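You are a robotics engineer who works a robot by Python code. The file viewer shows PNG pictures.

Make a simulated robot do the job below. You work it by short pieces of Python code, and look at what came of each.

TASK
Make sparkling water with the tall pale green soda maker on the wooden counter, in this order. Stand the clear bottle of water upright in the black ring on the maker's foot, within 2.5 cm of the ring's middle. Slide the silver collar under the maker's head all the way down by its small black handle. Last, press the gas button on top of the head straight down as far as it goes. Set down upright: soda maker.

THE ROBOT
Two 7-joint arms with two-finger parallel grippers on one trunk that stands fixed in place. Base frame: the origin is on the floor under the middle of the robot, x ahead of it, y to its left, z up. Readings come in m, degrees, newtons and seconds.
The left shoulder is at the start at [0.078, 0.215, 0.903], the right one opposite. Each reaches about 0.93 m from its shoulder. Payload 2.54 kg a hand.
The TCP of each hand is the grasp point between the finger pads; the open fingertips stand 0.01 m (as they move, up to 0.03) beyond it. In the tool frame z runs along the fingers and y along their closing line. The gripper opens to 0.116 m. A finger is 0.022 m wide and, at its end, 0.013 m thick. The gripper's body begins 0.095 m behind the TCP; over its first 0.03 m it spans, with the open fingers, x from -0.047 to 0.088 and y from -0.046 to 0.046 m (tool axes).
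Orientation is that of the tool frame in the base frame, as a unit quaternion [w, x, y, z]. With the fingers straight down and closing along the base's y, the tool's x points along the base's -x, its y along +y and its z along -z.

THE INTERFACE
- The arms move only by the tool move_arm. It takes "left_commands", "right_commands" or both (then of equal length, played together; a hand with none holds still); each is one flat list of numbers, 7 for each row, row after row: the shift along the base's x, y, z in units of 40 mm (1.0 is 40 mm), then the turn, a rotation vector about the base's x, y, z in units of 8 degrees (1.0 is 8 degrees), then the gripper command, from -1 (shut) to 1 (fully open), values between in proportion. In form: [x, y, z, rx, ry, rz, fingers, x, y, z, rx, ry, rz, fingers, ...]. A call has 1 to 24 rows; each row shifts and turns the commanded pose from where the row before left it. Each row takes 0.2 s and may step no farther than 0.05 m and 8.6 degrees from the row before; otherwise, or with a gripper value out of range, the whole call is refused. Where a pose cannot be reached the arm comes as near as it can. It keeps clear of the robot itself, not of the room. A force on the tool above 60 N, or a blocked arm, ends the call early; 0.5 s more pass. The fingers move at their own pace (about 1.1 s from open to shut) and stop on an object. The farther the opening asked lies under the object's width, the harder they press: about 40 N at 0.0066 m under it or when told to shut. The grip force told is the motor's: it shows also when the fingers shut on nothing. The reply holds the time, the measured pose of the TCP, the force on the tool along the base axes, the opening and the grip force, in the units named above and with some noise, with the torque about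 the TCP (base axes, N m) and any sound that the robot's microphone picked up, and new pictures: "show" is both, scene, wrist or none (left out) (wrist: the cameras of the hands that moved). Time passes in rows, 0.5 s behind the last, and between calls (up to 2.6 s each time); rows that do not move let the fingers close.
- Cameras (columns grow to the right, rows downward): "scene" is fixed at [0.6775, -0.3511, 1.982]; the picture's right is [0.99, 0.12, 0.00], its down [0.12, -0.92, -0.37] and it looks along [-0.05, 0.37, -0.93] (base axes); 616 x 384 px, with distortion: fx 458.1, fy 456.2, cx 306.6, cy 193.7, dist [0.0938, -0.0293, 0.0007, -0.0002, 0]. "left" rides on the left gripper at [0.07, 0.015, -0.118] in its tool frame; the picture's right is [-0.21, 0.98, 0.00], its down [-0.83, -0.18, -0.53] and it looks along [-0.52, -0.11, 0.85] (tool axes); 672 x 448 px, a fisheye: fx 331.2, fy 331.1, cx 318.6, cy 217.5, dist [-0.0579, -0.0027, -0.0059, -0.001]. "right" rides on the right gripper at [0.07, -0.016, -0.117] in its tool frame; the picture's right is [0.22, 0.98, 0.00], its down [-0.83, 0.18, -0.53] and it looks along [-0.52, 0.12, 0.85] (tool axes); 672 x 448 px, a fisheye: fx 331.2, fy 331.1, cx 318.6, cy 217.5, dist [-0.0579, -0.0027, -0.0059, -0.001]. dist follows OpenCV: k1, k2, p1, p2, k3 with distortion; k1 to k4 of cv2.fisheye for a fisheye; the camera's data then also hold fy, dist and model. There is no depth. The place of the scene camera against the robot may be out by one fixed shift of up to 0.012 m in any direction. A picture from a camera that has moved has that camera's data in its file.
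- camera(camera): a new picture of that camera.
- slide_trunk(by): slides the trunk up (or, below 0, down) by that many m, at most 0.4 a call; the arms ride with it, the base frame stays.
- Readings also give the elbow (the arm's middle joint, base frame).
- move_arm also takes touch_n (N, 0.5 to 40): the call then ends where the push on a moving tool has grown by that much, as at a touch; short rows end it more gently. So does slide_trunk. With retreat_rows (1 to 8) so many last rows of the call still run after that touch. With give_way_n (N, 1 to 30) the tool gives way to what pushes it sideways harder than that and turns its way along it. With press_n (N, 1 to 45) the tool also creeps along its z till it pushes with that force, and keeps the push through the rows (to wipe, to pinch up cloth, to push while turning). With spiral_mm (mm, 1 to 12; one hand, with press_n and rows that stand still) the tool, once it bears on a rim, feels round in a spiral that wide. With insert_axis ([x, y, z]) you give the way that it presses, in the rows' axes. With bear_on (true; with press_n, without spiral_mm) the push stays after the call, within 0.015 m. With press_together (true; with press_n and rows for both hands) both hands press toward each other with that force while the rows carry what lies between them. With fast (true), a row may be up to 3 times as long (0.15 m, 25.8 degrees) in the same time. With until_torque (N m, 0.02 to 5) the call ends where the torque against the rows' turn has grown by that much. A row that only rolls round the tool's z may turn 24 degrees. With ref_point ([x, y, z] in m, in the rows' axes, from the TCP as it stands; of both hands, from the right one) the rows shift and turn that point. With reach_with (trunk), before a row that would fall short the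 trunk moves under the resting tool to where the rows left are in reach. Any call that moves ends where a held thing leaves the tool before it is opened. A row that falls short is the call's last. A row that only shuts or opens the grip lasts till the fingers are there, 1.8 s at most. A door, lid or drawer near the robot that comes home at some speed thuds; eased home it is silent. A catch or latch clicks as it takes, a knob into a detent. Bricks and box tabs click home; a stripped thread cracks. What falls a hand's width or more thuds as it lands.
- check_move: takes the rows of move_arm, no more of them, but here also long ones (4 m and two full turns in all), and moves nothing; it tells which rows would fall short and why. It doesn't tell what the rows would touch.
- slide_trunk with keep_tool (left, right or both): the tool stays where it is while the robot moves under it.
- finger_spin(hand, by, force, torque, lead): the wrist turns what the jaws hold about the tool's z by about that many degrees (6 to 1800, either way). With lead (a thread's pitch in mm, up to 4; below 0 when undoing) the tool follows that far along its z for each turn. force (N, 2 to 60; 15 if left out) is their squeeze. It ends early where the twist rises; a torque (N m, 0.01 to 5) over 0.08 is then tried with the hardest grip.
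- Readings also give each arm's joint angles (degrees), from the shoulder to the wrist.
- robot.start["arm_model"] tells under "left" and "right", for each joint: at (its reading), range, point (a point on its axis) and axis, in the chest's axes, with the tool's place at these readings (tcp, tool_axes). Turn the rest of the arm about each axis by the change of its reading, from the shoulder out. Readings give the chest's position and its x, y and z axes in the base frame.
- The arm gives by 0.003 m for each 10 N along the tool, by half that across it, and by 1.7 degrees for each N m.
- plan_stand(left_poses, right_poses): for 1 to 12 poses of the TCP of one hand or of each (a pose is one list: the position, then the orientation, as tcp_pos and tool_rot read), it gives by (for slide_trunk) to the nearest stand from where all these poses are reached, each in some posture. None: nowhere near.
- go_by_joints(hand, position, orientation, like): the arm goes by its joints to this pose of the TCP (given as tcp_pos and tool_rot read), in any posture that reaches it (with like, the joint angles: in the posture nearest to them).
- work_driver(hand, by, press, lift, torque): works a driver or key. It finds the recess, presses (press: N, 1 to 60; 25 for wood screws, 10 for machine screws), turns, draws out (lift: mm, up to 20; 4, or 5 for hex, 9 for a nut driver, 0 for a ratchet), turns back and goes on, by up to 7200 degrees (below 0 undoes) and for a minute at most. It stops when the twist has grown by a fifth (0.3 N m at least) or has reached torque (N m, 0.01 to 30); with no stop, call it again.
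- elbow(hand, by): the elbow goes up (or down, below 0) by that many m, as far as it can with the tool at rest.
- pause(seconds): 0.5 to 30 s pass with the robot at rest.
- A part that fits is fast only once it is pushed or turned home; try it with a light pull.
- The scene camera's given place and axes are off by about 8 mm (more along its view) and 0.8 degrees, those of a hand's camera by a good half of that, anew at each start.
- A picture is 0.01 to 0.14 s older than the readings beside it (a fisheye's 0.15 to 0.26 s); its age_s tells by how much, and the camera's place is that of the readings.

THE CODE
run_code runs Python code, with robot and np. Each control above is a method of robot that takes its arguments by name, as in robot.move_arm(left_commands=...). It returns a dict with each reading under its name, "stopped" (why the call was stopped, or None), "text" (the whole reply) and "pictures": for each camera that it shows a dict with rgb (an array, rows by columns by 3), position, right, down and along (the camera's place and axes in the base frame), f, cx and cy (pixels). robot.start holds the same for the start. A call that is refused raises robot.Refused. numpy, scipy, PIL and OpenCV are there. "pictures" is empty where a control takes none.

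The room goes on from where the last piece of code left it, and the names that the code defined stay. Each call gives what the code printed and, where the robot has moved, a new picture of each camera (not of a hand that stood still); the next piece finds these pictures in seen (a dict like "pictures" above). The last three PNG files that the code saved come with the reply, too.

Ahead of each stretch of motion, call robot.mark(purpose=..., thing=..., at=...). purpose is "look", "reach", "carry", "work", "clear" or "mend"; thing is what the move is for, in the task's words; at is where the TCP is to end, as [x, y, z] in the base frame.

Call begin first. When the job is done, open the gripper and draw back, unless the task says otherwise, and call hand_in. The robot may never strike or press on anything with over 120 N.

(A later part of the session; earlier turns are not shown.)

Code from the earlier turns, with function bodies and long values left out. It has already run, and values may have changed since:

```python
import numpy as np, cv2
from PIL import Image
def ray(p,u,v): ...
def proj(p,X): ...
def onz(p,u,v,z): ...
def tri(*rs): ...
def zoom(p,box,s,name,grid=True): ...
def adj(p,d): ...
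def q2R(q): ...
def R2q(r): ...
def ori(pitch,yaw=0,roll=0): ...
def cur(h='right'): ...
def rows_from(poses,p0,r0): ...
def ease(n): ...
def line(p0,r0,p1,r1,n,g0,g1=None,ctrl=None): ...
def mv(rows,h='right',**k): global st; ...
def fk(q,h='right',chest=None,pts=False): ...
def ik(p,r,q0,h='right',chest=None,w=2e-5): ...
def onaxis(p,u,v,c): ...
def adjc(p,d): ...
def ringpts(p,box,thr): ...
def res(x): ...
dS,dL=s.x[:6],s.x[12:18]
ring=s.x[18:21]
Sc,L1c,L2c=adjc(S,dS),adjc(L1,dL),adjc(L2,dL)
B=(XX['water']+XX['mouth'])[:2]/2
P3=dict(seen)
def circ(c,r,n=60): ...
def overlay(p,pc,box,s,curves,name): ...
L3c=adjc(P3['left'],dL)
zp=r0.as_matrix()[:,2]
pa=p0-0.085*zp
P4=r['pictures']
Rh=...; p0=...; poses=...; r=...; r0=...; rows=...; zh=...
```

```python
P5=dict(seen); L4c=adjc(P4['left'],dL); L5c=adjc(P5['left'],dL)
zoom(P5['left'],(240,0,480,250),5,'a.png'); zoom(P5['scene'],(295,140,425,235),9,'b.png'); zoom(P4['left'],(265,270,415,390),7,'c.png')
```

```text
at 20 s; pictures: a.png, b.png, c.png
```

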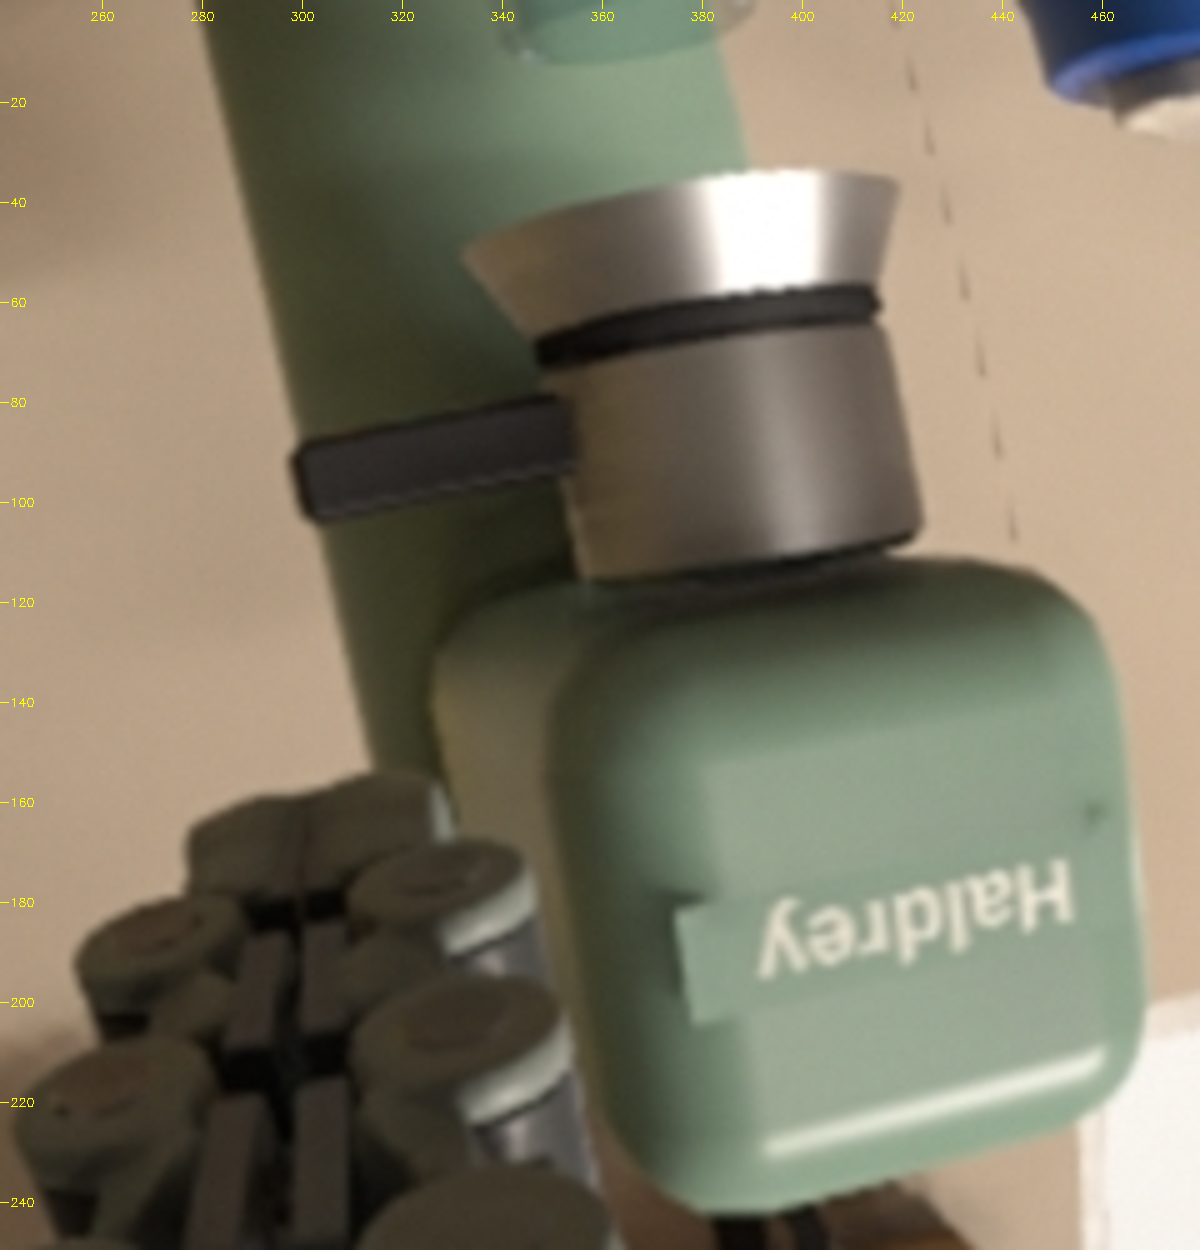

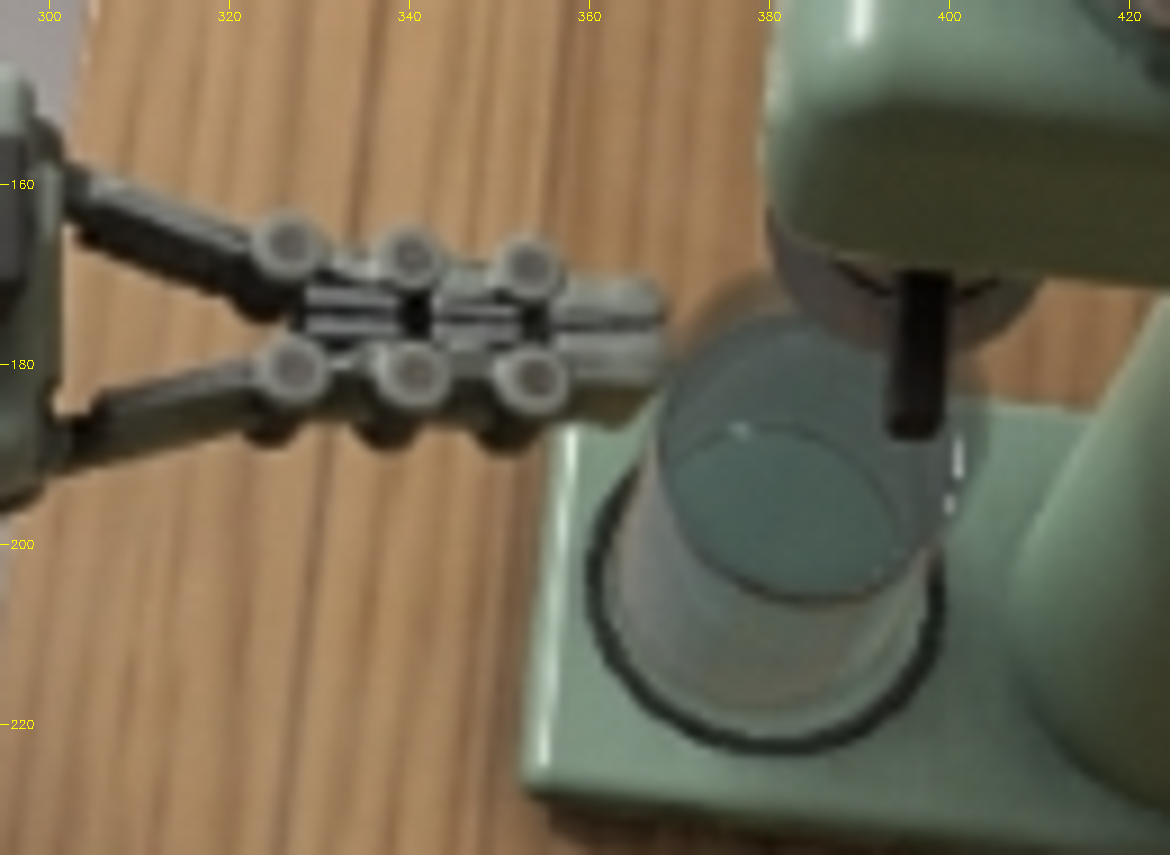

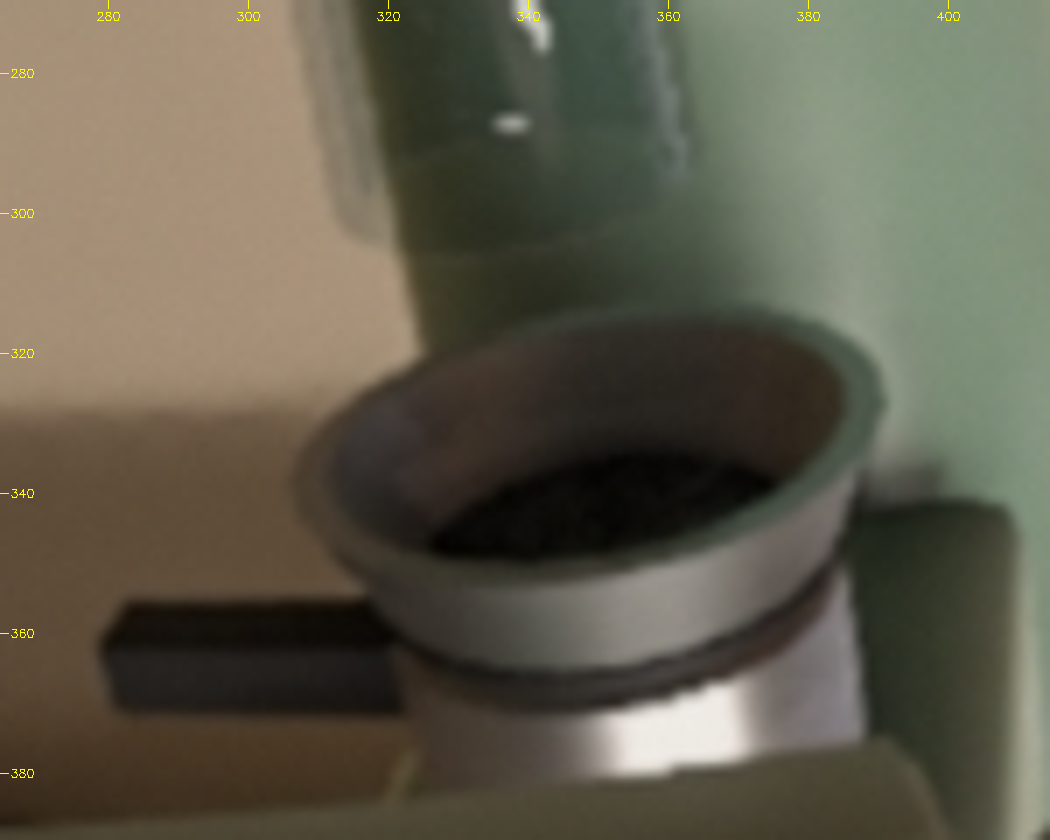

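```python
print('htip front',tri(ray(L5c,301.3,96.3),ray(L4c,280,366.5),ray(L2c,590,301.5),ray(L1c,356.5,252)))
print('htip top front',tri(ray(L5c,303,104),ray(L4c,281,371),ray(L2c,589,306.5)))
print('collar bottom centre',tri(ray(L5c,376,43),ray(L4c,348.5,333),ray(L1c,404,220)))
print('mouth',tri(ray(L5c,365,3),ray(L4c,338,297)))
pt,rt=cur('left')
def intool(p,u,v,x):
    o,d=ray(p,u,v); o=rt.inv().apply(o-pt); d=rt.inv().apply(d); return o+d*(x-o[0])/d[0]
print('tip lower edge',intool(L5c,300,158.5,.011),intool(P5['left'],300,158.5,.011),'outer',intool(L5c,328,160,.011),intool(L5c,277,170,.011),'knuckle',intool(L5c,345,174,.014),intool(L5c,255,192,.014))
print('tip upper (scene)',intool(Sc,368.5,175,-.011),'knuckles',intool(Sc,353,169,-.014),intool(Sc,354,181.5,-.014))
for z in (1.20,1.21,1.22): print('head side',onz(Sc,400,169,z))
for x in(0.765,0.775,0.785):
    o,d=ray(L5c,349.5,150); print('head front right',o+d*(x-o[0])/d[0])
    o,d=ray(L5c,425,231); print('head front top',o+d*(x-o[0])/d[0])
print('logo',tri(ray(L5c,453,180),ray(L1c,433,310.5)),tri(ray(L5c,392,190),ray(L1c,393.5,314.5)))
```

```text
htip front (array([ 0.7942, -0.011 ,  1.1751]), [0.0007, 0.0007, 0.0011, 0.0009])
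htip top front (array([ 0.795 , -0.0113,  1.1806]), [0.001, 0.0003, 0.001])
collar bottom centre (array([0.7972, 0.0483, 1.1471]), [0.0007, 0.0011, 0.0004])
mouth (array([0.7932, 0.0468, 1.1166]), [0.0008, 0.0008])
tip lower edge [ 0.011  -0.0026  0.0276] [ 0.011  -0.0095  0.0407] outer [0.011  0.0112 0.0184] [ 0.011  -0.0133  0.0191] knuckle [ 0.014   0.0179 -0.0067] [ 0.014  -0.0187 -0.0066]
tip upper (scene) [-0.011  -0.0006  0.0223] knuckles [-0.014   0.0072 -0.0063] [-0.014  -0.0164 -0.0057]
head side [0.7948 0.0143 1.2   ]
head side [0.7933 0.0095 1.21  ]
head side [0.7918 0.0047 1.22  ]
head front right [0.765  0.0088 1.2126]
head front top [0.765  0.0488 1.2745]
head front right [0.775  0.0103 1.2141]
head front top [0.775  0.0525 1.2793]
head front right [0.785  0.0119 1.2157]
head front top [0.785  0.0562 1.2842]
logo (array([0.7585, 0.0695, 1.2418]), [0.0004, 0.0004]) (array([0.7561, 0.0277, 1.2395]), [0.0003, 0.0003])
at 20 s; pictures: none, as the robot has not moved
```

```python
p0,r0=cur('left')
tip=np.array([0.808,-0.0085,0]); H=tip-0.025*zh; H[2]=1.202
poses=line(p0,r0,H,Rh,5,-1.0)
robot.mark(purpose='reach',thing='small black handle of the silver collar',at=[float(x) for x in H])
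r=mv(rows_from(poses,p0,r0),'left',show='both'); P6=r['pictures']
zoom(P6['left'],(200,0,520,300),3,'a.png'); zoom(P6['scene'],(335,140,425,235),9,'b.png')
```

```text
stopped None | t 21.2 pos [0.7837, -0.0107, 1.2005] rot [0.628, -0.055, 0.775, 0.045] F [-0.3, 1.2, -0.3] T [0.02, -0.01, -0.01] gap 0.0004 33.5 q [136.3, -1.8, -113.8, 49.0, 72.7, -60.9, 65.9] elbow [0.3239, 0.1848, 1.1516]
["left joints allow a turn about the tool's z of: [240.0, -110.0]"]
at 21 s; pictures: scene, left, a.png, b.png
```

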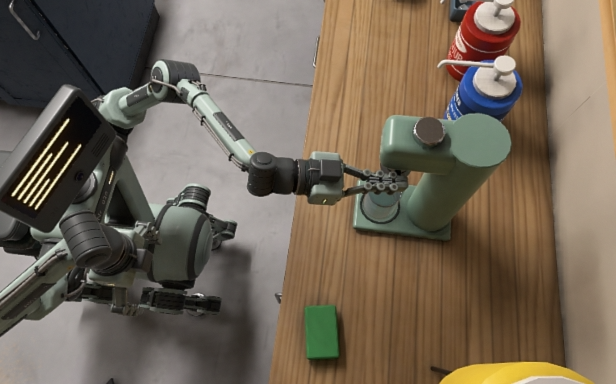

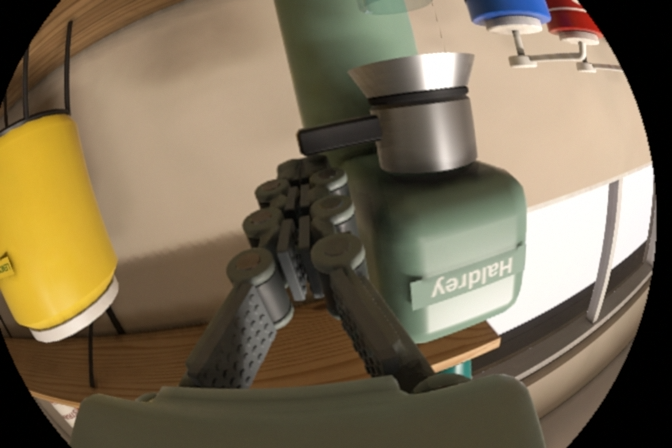

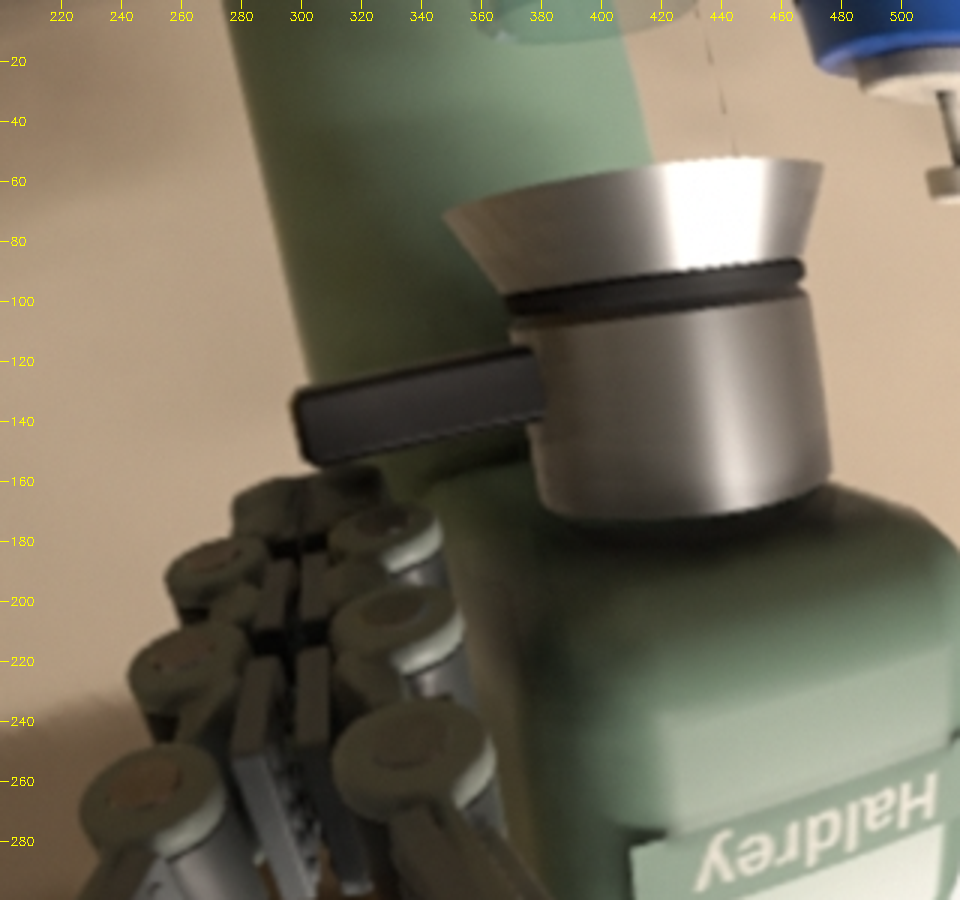

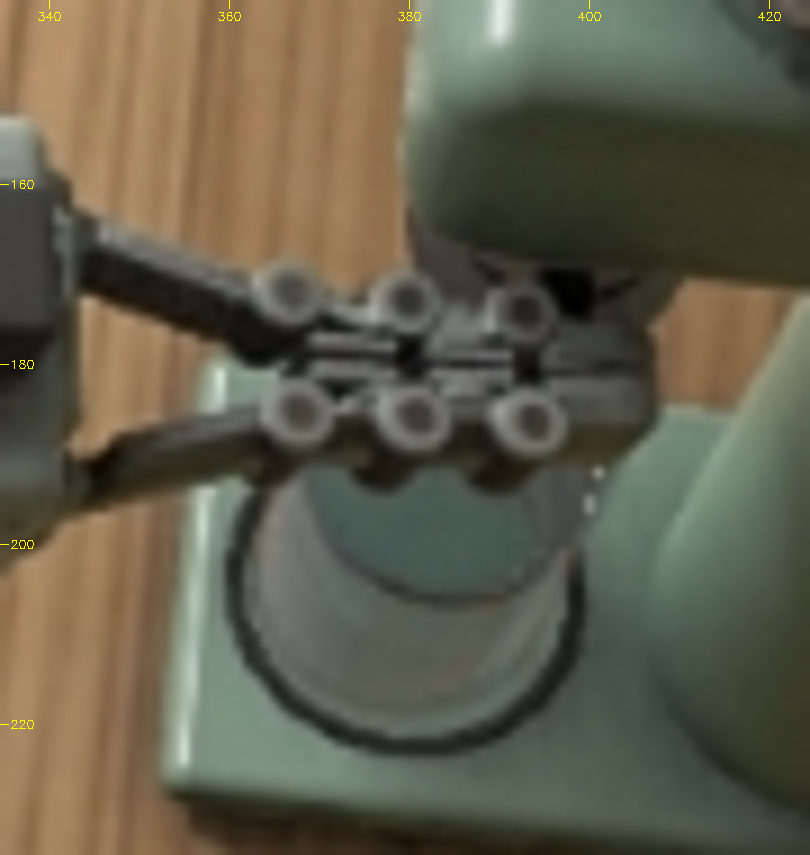

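```python
p0,r0=cur('left')
robot.mark(purpose='work',thing='small black handle of the silver collar',at=[float(p0[0]+.003),float(p0[1]+.002),1.145])
rows=[.003/.04,.002/.04,-.004/.04,0,0,0,-1.0]+[0,0,-.005/.04,0,0,0,-1.0]*15
r=mv(rows,'left',touch_n=18,show='both'); P7=r['pictures']
zoom(P7['left'],(200,0,520,300),3,'a.png'); zoom(P7['scene'],(335,140,425,235),9,'b.png')
```

```text
stopped stopped in row 14 (left hand): the force on the tool changed by as much as was asked; the commanded pose now lies on the row's line, as far along as the tool got | t 24.5 pos [0.7865, -0.0106, 1.1515] rot [0.634, -0.054, 0.77, 0.044] F [0.1, -0.3, 2.9] T [0.04, -0.06, 0.01] gap 0.0004 34.3 q [135.2, 1.3, -116.4, 59.2, 66.7, -59.9, 76.2] elbow [0.3304, 0.2026, 1.1454]
["left joints allow a turn about the tool's z of: [250.0, -100.0]", "stopped in row 14 (left hand): the force on the tool changed by as much as was asked; the commanded pose now lies on the row's line, as far along as the tool got"]
at 24 s; pictures: scene, left, a.png, b.png
```

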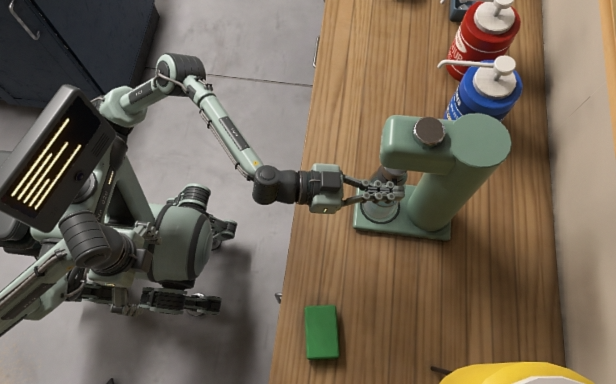

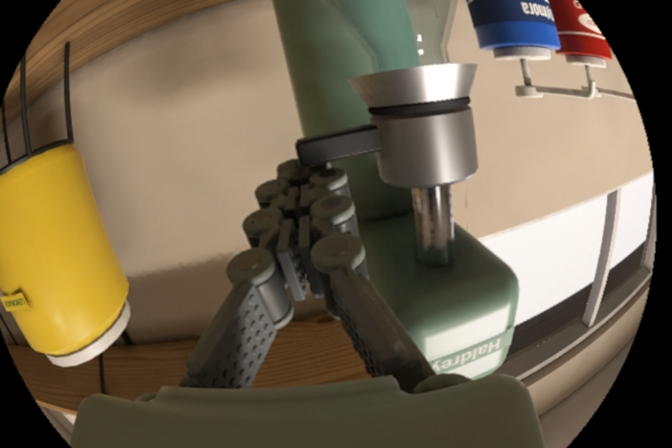

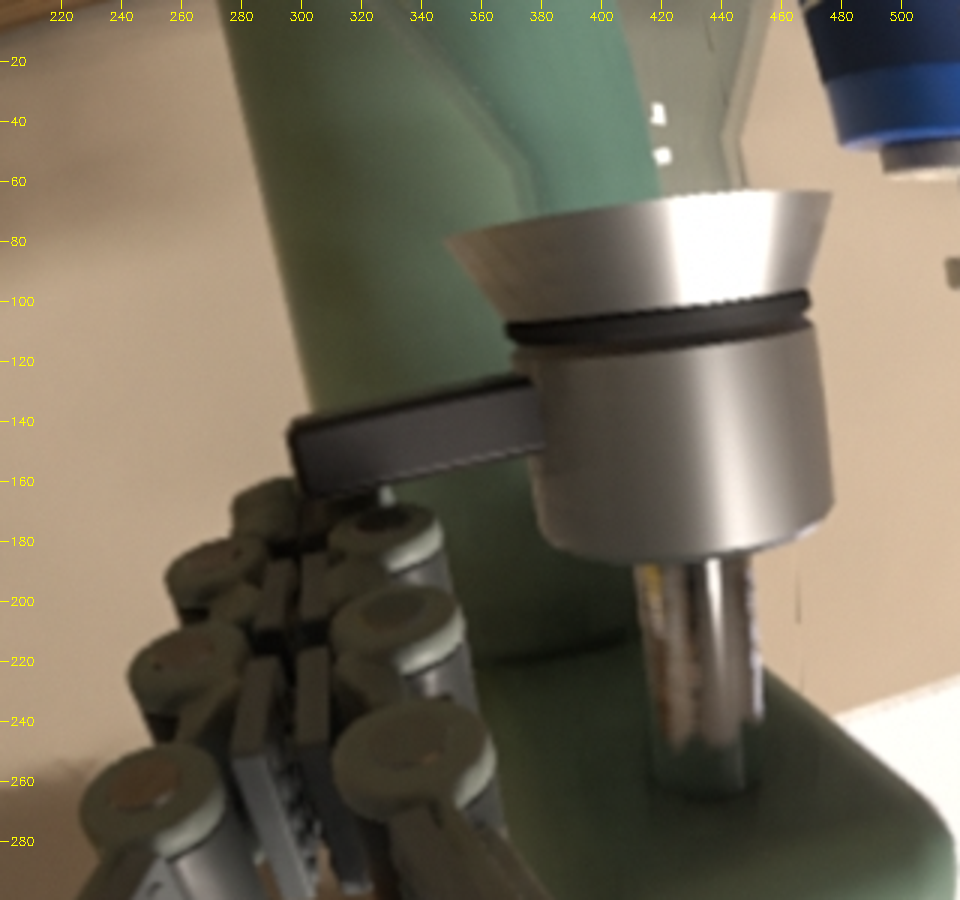

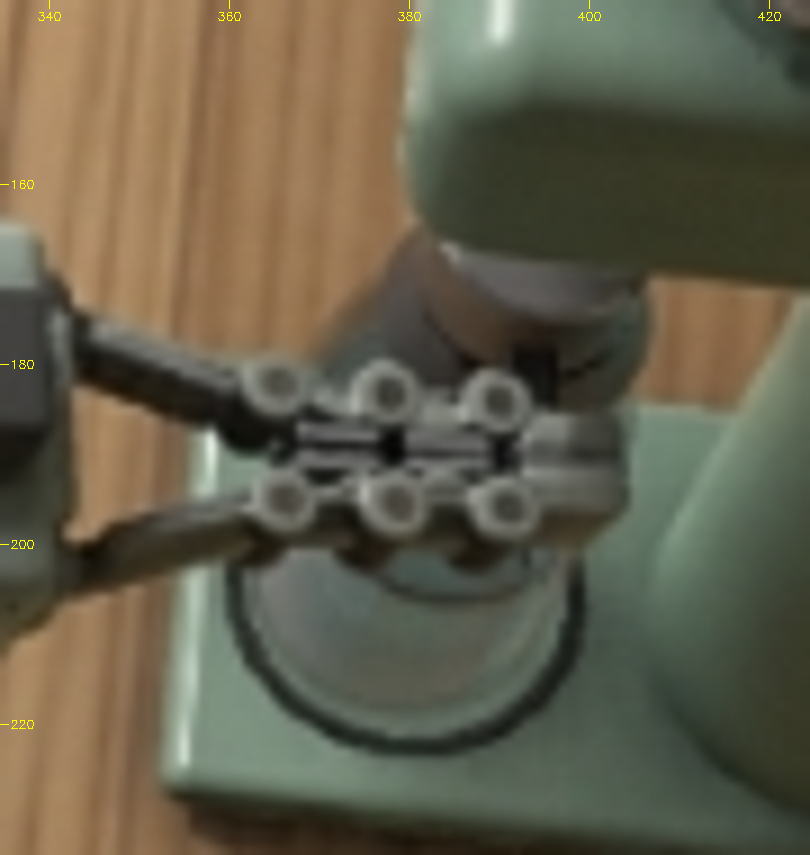

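```python
L6c=adjc(P6['left'],dL); L7c=adjc(P7['left'],dL)
C=np.array([0.7975,0.0483])
for nm,p,uv in [('6 cl',L6c,(347,71.5)),('6 cr',L6c,(474,54)),('7 cl',L7c,(347,79)),('7 cr',L7c,(477,64)),('6 h',L6c,(304,155)),('7 h',L7c,(303,165)),('6 gl',L6c,(367.5,101)),('6 gr',L6c,(467.5,90)),('7 neck l',L7c,(372,66)),('7 neck r',L7c,(448,58)),('7 neck l0',L7c,(370,55)),('7 neck r0',L7c,(446.5,45)),('6 mouth l',L6c,(356,7)),('6 mouth r',L6c,(433,-2))]:
    X=onaxis(p,*uv,C); print(nm,X,np.linalg.norm(X[:2]-C))
zoom(P7['left'],(330,0,500,130),7,'a.png')
a=np.abs(P7['scene']['rgb'].astype(int)-P6['scene']['rgb'].astype(int)).sum(2).clip(0,255).astype(np.uint8)
zoom(np.dstack([a]*3),(335,100,525,250),6,'b.png')
print(r['text'])
```

```text
6 cl [0.803  0.0209 1.1487] 0.02794798679787437
6 cr [0.7787 0.0764 1.1483] 0.03378383777900141
7 cl [0.8031 0.0192 1.1044] 0.029662809838436655
7 cr [0.7798 0.0748 1.1048] 0.03183602872424836
6 h [ 0.7985 -0.0073  1.1829] 0.05556399809955297
7 h [ 0.7979 -0.0089  1.1385] 0.057168768879208756
6 gl [0.8026 0.0274 1.1644] 0.021477874344239686
6 gr [0.7834 0.0715 1.165 ] 0.02717821033271316
7 neck l [0.8021 0.0318 1.1002] 0.017150320949725868
7 neck r [0.7884 0.0647 1.1008] 0.01876739152741968
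7 neck l0 [0.8021 0.032  1.0947] 0.016939150629603675
7 neck r0 [0.788  0.0653 1.0946] 0.019415349795518042
6 mouth l [0.8019 0.0324 1.1164] 0.016472732227500855
6 mouth r [0.7871 0.0669 1.1178] 0.0213112377804225
clock: 24.5
left_tcp_pos: [0.7865, -0.0106, 1.1515]
left_tool_rot: [0.634, -0.054, 0.77, 0.044]
left_ft_force: [0.1, -0.3, 2.9]
left_wrist_torque: [0.04, -0.06, 0.01]
left_finger_gap: 0.0004
left_gripper_force: 34.3
left_joint angles: [135.2, 1.3, -116.4, 59.2, 66.7, -59.9, 76.2]
left_elbow: [0.3304, 0.2026, 1.1454]
right_tcp_pos: [0.3557, -0.2155, 1.1252]
right_tool_rot: [0.001, 0.001, 1.0, 0.001]
right_ft_force: [0.3, 0.7, -0.4]
right_wrist_torque: [-0.04, 0.02, 0.05]
right_finger_gap: 0.1157
right_gripper_force: 0.1
right_joint angles: [-4.8, 146.1, 48.2, 85.4, 151.4, -115.0, 39.2]
right_elbow: [0.1159, -0.3971, 1.2005]
left joints allow a turn about the tool's z of: [250.0, -100.0]
trunk travel left (down, up): [-0.141, 0.148]
chest position: [0.0482, -0.0006, 0.9037]
chest axes: [[1.0, 0.0, 0.0006], [0.0, 1.0, 0.0001], [-0.0006, -0.0001, 1.0]]
stopped in row 14 (left hand): the force on the tool changed by as much as was asked; the commanded pose now lies on the row's line, as far along as the tool got
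at 24 s; pictures: a.png, b.png
```

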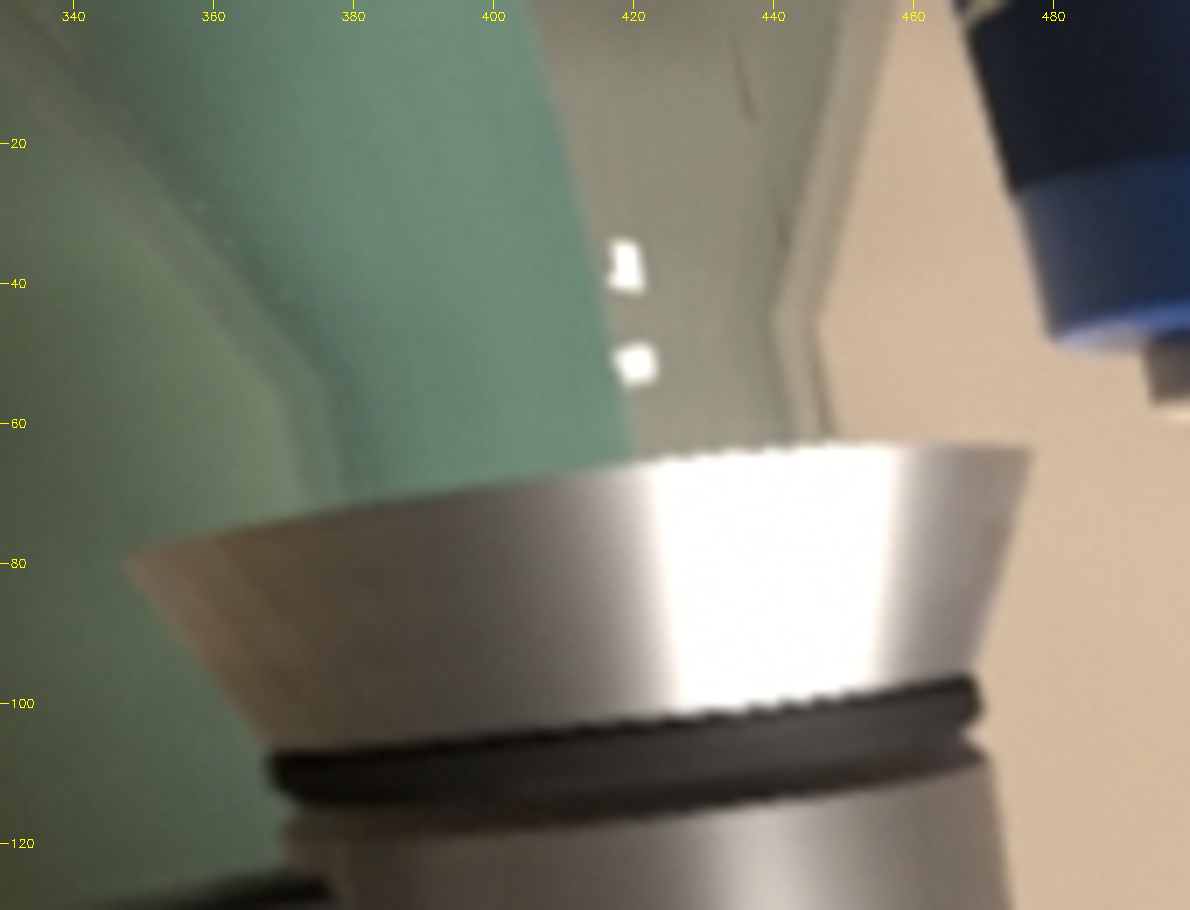

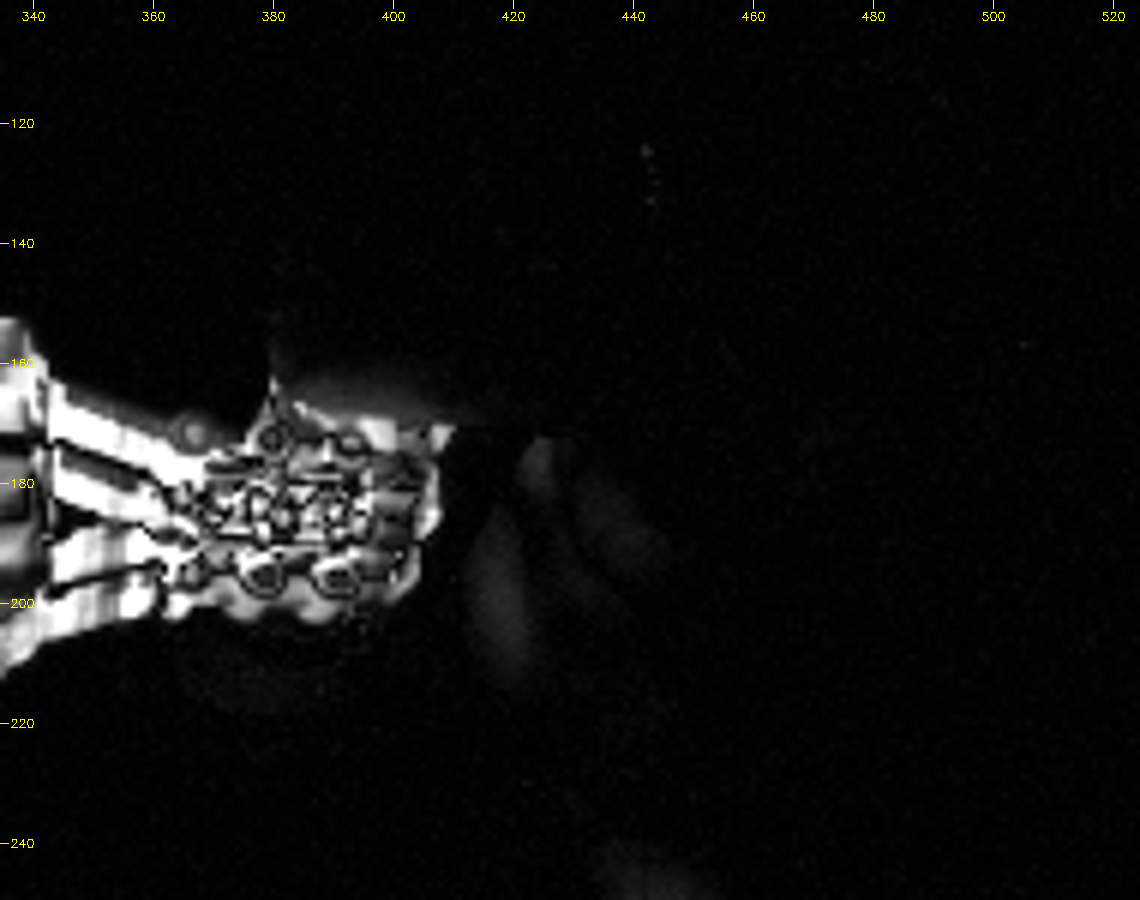

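```python
rows=[0,0,-.002/.04,0,0,0,-1.0]*3+[0,0,0,0,0,0,-1.0]*2
r=mv(rows,'left',touch_n=28,show='both'); P8=r['pictures']; L8c=adjc(P8['left'],dL)
zoom(P8['left'],(200,0,520,300),3,'a.png'); zoom(P8['left'],(330,0,500,130),7,'b.png')
```

```text
stopped None | t 25.6 pos [0.7862, -0.0102, 1.1513] rot [0.636, -0.053, 0.769, 0.043] F [6.3, -3.8, 11.7] T [0.01, -0.29, -0.08] gap 0.0004 34.4 q [135.2, 1.7, -116.3, 60.0, 66.0, -59.7, 76.8] elbow [0.332, 0.2095, 1.1468]
["left joints allow a turn about the tool's z of: [250.0, -100.0]"]
at 26 s; pictures: scene, a.png, b.png
```

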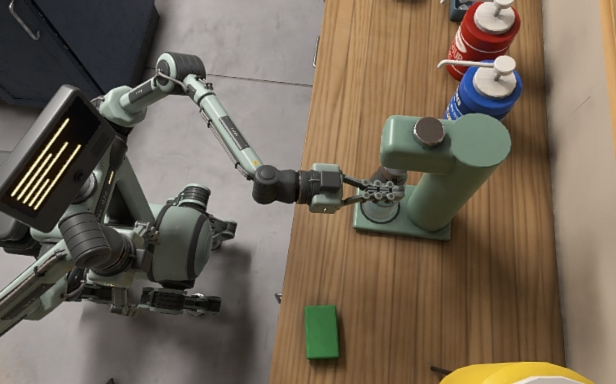

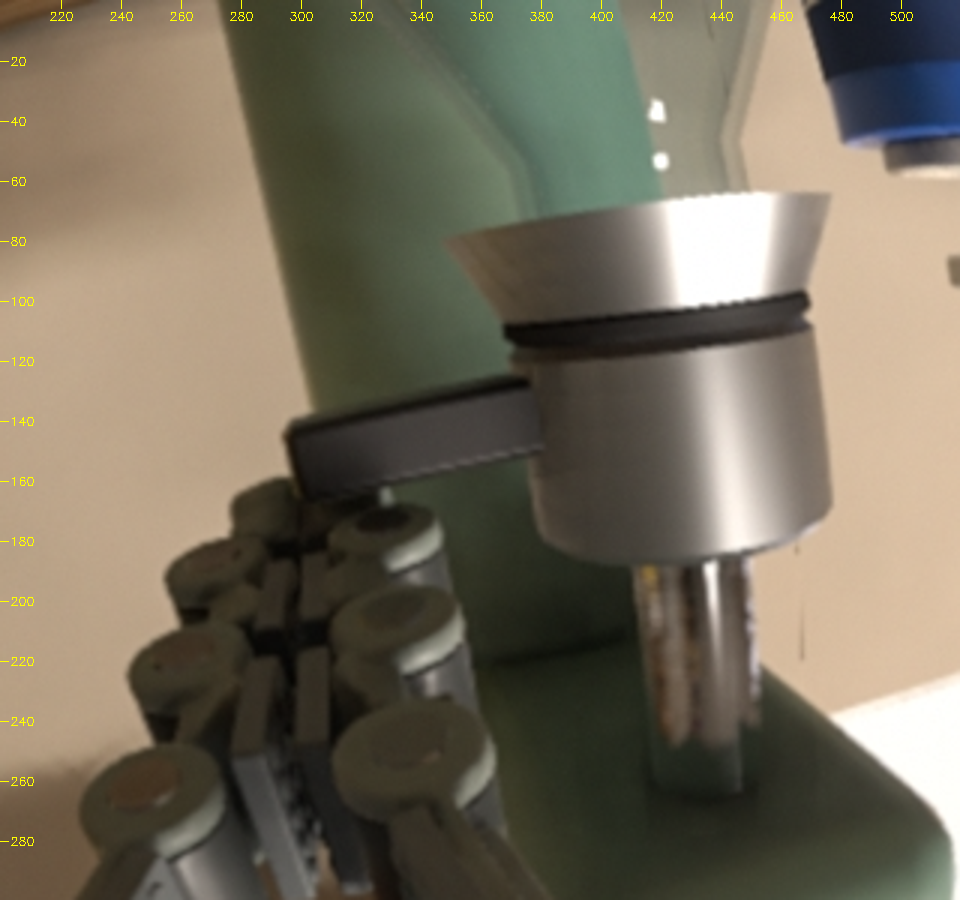

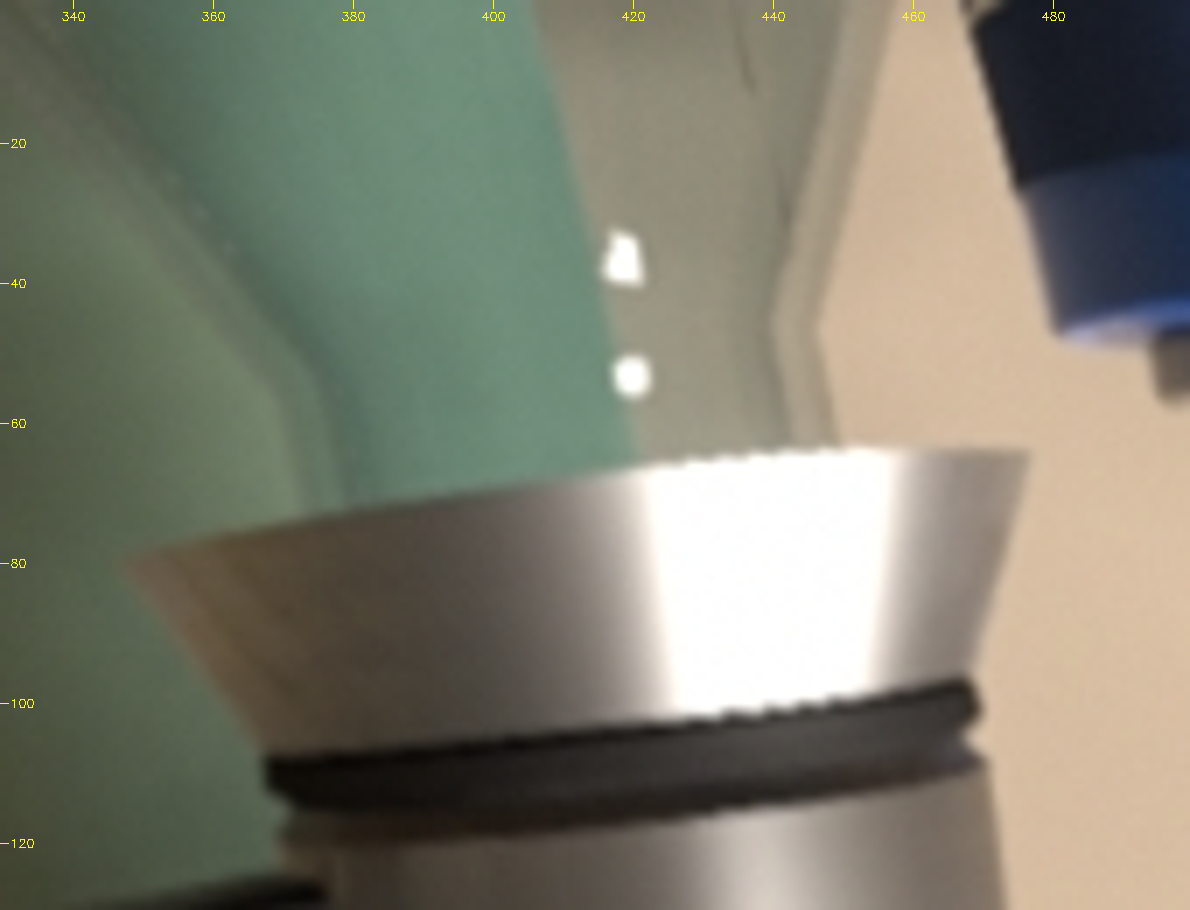

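```python
def lat(p,a,b):
    A,Bq=onaxis(p,*a,C),onaxis(p,*b,C); ra,rb=np.linalg.norm(A[:2]-C),np.linalg.norm(Bq[:2]-C); return round((rb-ra)/2*1000,1),round((ra+rb)/2*1000,1),round((A[2]+Bq[2])/2,4)
print('L4 collar',lat(L4c,(306.3,338),(391,327)),'neck',lat(L4c,(309,280),(362.5,280)),lat(L4c,(312,297),(364,290)))
print('L8 collar',lat(L8c,(347,79),(477,64)),'neck',lat(L8c,(372,68),(449,61)))
print(L4c['position'],L8c['position'])
zoom(P4['left'],(285,235,405,360),9,'a.png')
zoom(P8['scene'],(375,105,465,180),12,'b.png')
for z in(1.27,1.275,1.28,1.285,1.29,1.295,1.30): print(z,'btn',onz(Sc,428.7,129.5,z),onz(Sc,428.7+14.5,129.5,z),'coltop',onz(Sc,480.5,139,z))
print('col base',onz(Sc,431,207.5,.922))
```

```text
L4 collar (np.float64(1.0), np.float64(30.5), np.float64(1.1461)) neck (np.float64(-1.4), np.float64(17.8), np.float64(1.1057)) (np.float64(-1.6), np.float64(18.0), np.float64(1.1157))
L8 collar (np.float64(1.1), np.float64(30.9), np.float64(1.103)) neck (np.float64(0.8), np.float64(18.2), np.float64(1.1001))
[0.59   0.1045 1.0386] [ 0.6525 -0.0093  1.1087]
1.27 btn [0.8277 0.0608 1.27  ] [0.8518 0.0637 1.27  ] coltop [0.9131 0.0527 1.27  ]
1.275 btn [0.8266 0.0578 1.275 ] [0.8505 0.0607 1.275 ] coltop [0.9114 0.0498 1.275 ]
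1.28 btn [0.8255 0.0548 1.28  ] [0.8493 0.0577 1.28  ] coltop [0.9098 0.0468 1.28  ]
1.285 btn [0.8245 0.0518 1.285 ] [0.848  0.0547 1.285 ] coltop [0.9081 0.0439 1.285 ]
1.29 btn [0.8234 0.0488 1.29  ] [0.8468 0.0517 1.29  ] coltop [0.9064 0.041  1.29  ]
1.295 btn [0.8223 0.0459 1.295 ] [0.8455 0.0486 1.295 ] coltop [0.9047 0.038  1.295 ]
1.3 btn [0.8213 0.0429 1.3   ] [0.8443 0.0456 1.3   ] coltop [0.903  0.0351 1.3   ]
col base [0.9156 0.0559 0.922 ]
at 26 s; pictures: a.png, b.png
```

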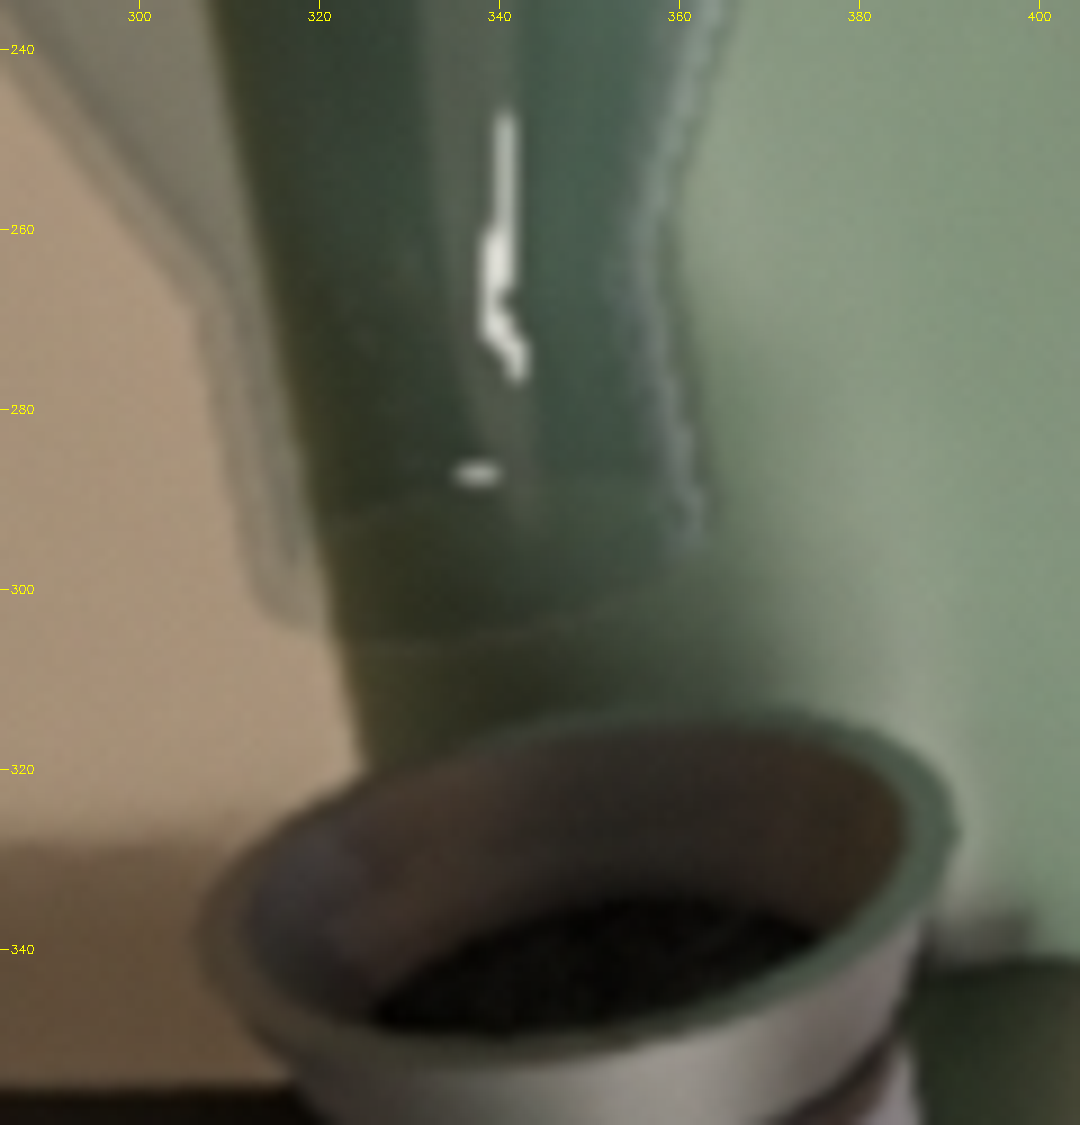

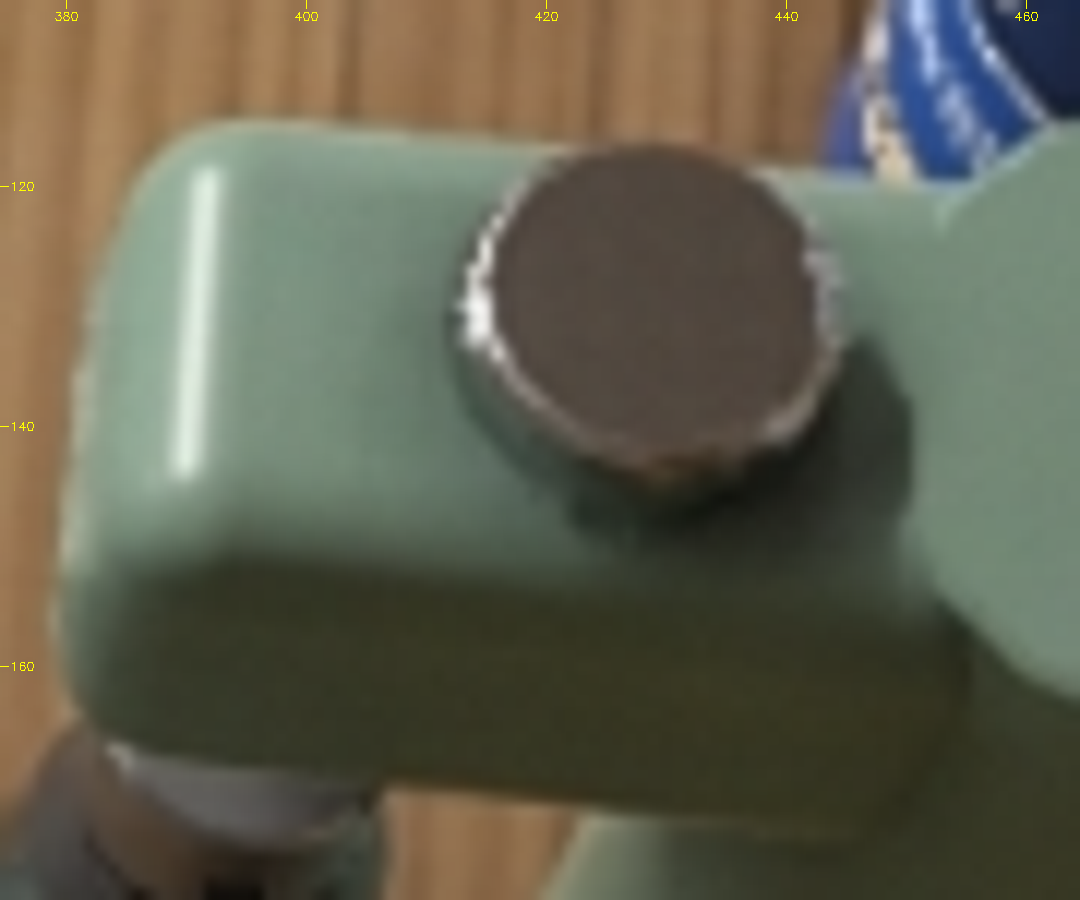

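```python
a=(255*(np.clip(P4['left']['rgb']/110.,0,1))**0.6).astype(np.uint8)
zoom(a,(300,305,400,375),11,'a.png')
overlay(a,L4c,(300,305,400,375),11,[(circ([0.7972,0.0493,1.1462],.0305),(255,0,0)),(circ([0.7972,0.0493,1.1604],.0215),(0,255,0))],'b.png')
print('seal underside now',lat(L8c,(368.5,107.5),(468,96.5)),lat(L7c,(369,107),(468.5,96)),'mouth',lat(L6c,(356,7),(433,-2)))
```

```text
seal underside now (np.float64(1.0), np.float64(23.8), np.float64(1.1179)) (np.float64(1.3), np.float64(23.7), np.float64(1.1192)) mouth (np.float64(2.4), np.float64(18.9), np.float64(1.1171))
at 26 s; pictures: a.png, b.png
```

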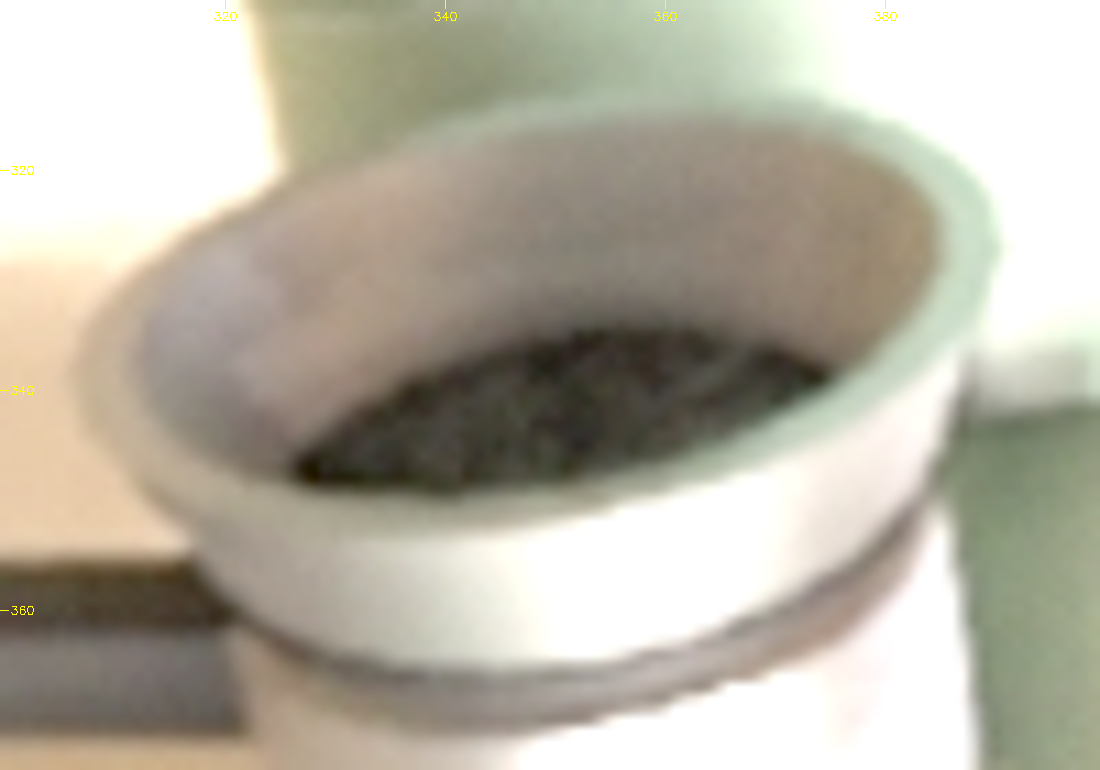

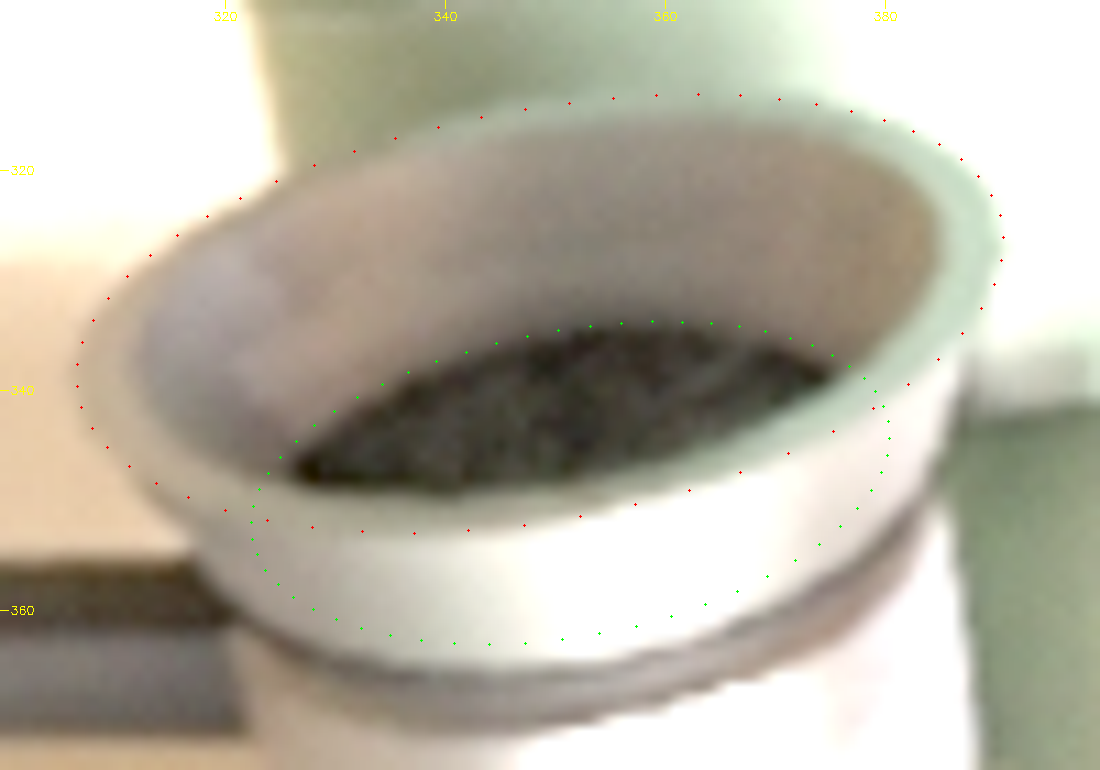

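```python
def zs(p,c,*uvs): return [round(float(onaxis(p,*uv,c)[2]),4) for uv in uvs]
Cb=[0.794,0.0475]; Cc=[0.7972,0.049]
print('L2 junction',zs(L2c,B,(312.5,211),(353,201)),'mouth',zs(L2c,B,(318,235),(357.5,226.5)))
print('L4 junction',zs(L4c,Cb,(306.3,268.5),(359.5,261)),'mouth',zs(L4c,Cb,(313,301),(364,293)))
print('L8 junction',zs(L8c,Cb,(370,56),(446.5,46)),'collar bottom',zs(L8c,Cc,(347,79),(477,64)),'seal under',zs(L8c,Cc,(368.5,107.5),(468,96.5)))
print('L6 mouth',zs(L6c,Cb,(356,7),(433,-2)),'collar bottom',zs(L6c,Cc,(347,71.5),(474,54)))
def g(p): return p['rgb'].astype(np.float32).mean(2)
ims=[np.array(Image.fromarray(P['scene']['rgb']).crop((355,196,405,228)).resize((1000,640),Image.BICUBIC)) for P in (P6,P8)]
Image.fromarray(np.vstack(ims)).save('a.png')
zoom(P6['left'],(340,0,490,120),8,'b.png')
```

```text
L2 junction [1.0762, 1.0744] mouth [1.0977, 1.0969]
L4 junction [1.0932, 1.0948] mouth [1.1166, 1.1176]
L8 junction [1.094, 1.0938] collar bottom [1.1028, 1.1032] seal under [1.1178, 1.118]
L6 mouth [1.1174, 1.1187] collar bottom [1.1487, 1.1483]
at 26 s; pictures: a.png, b.png
```

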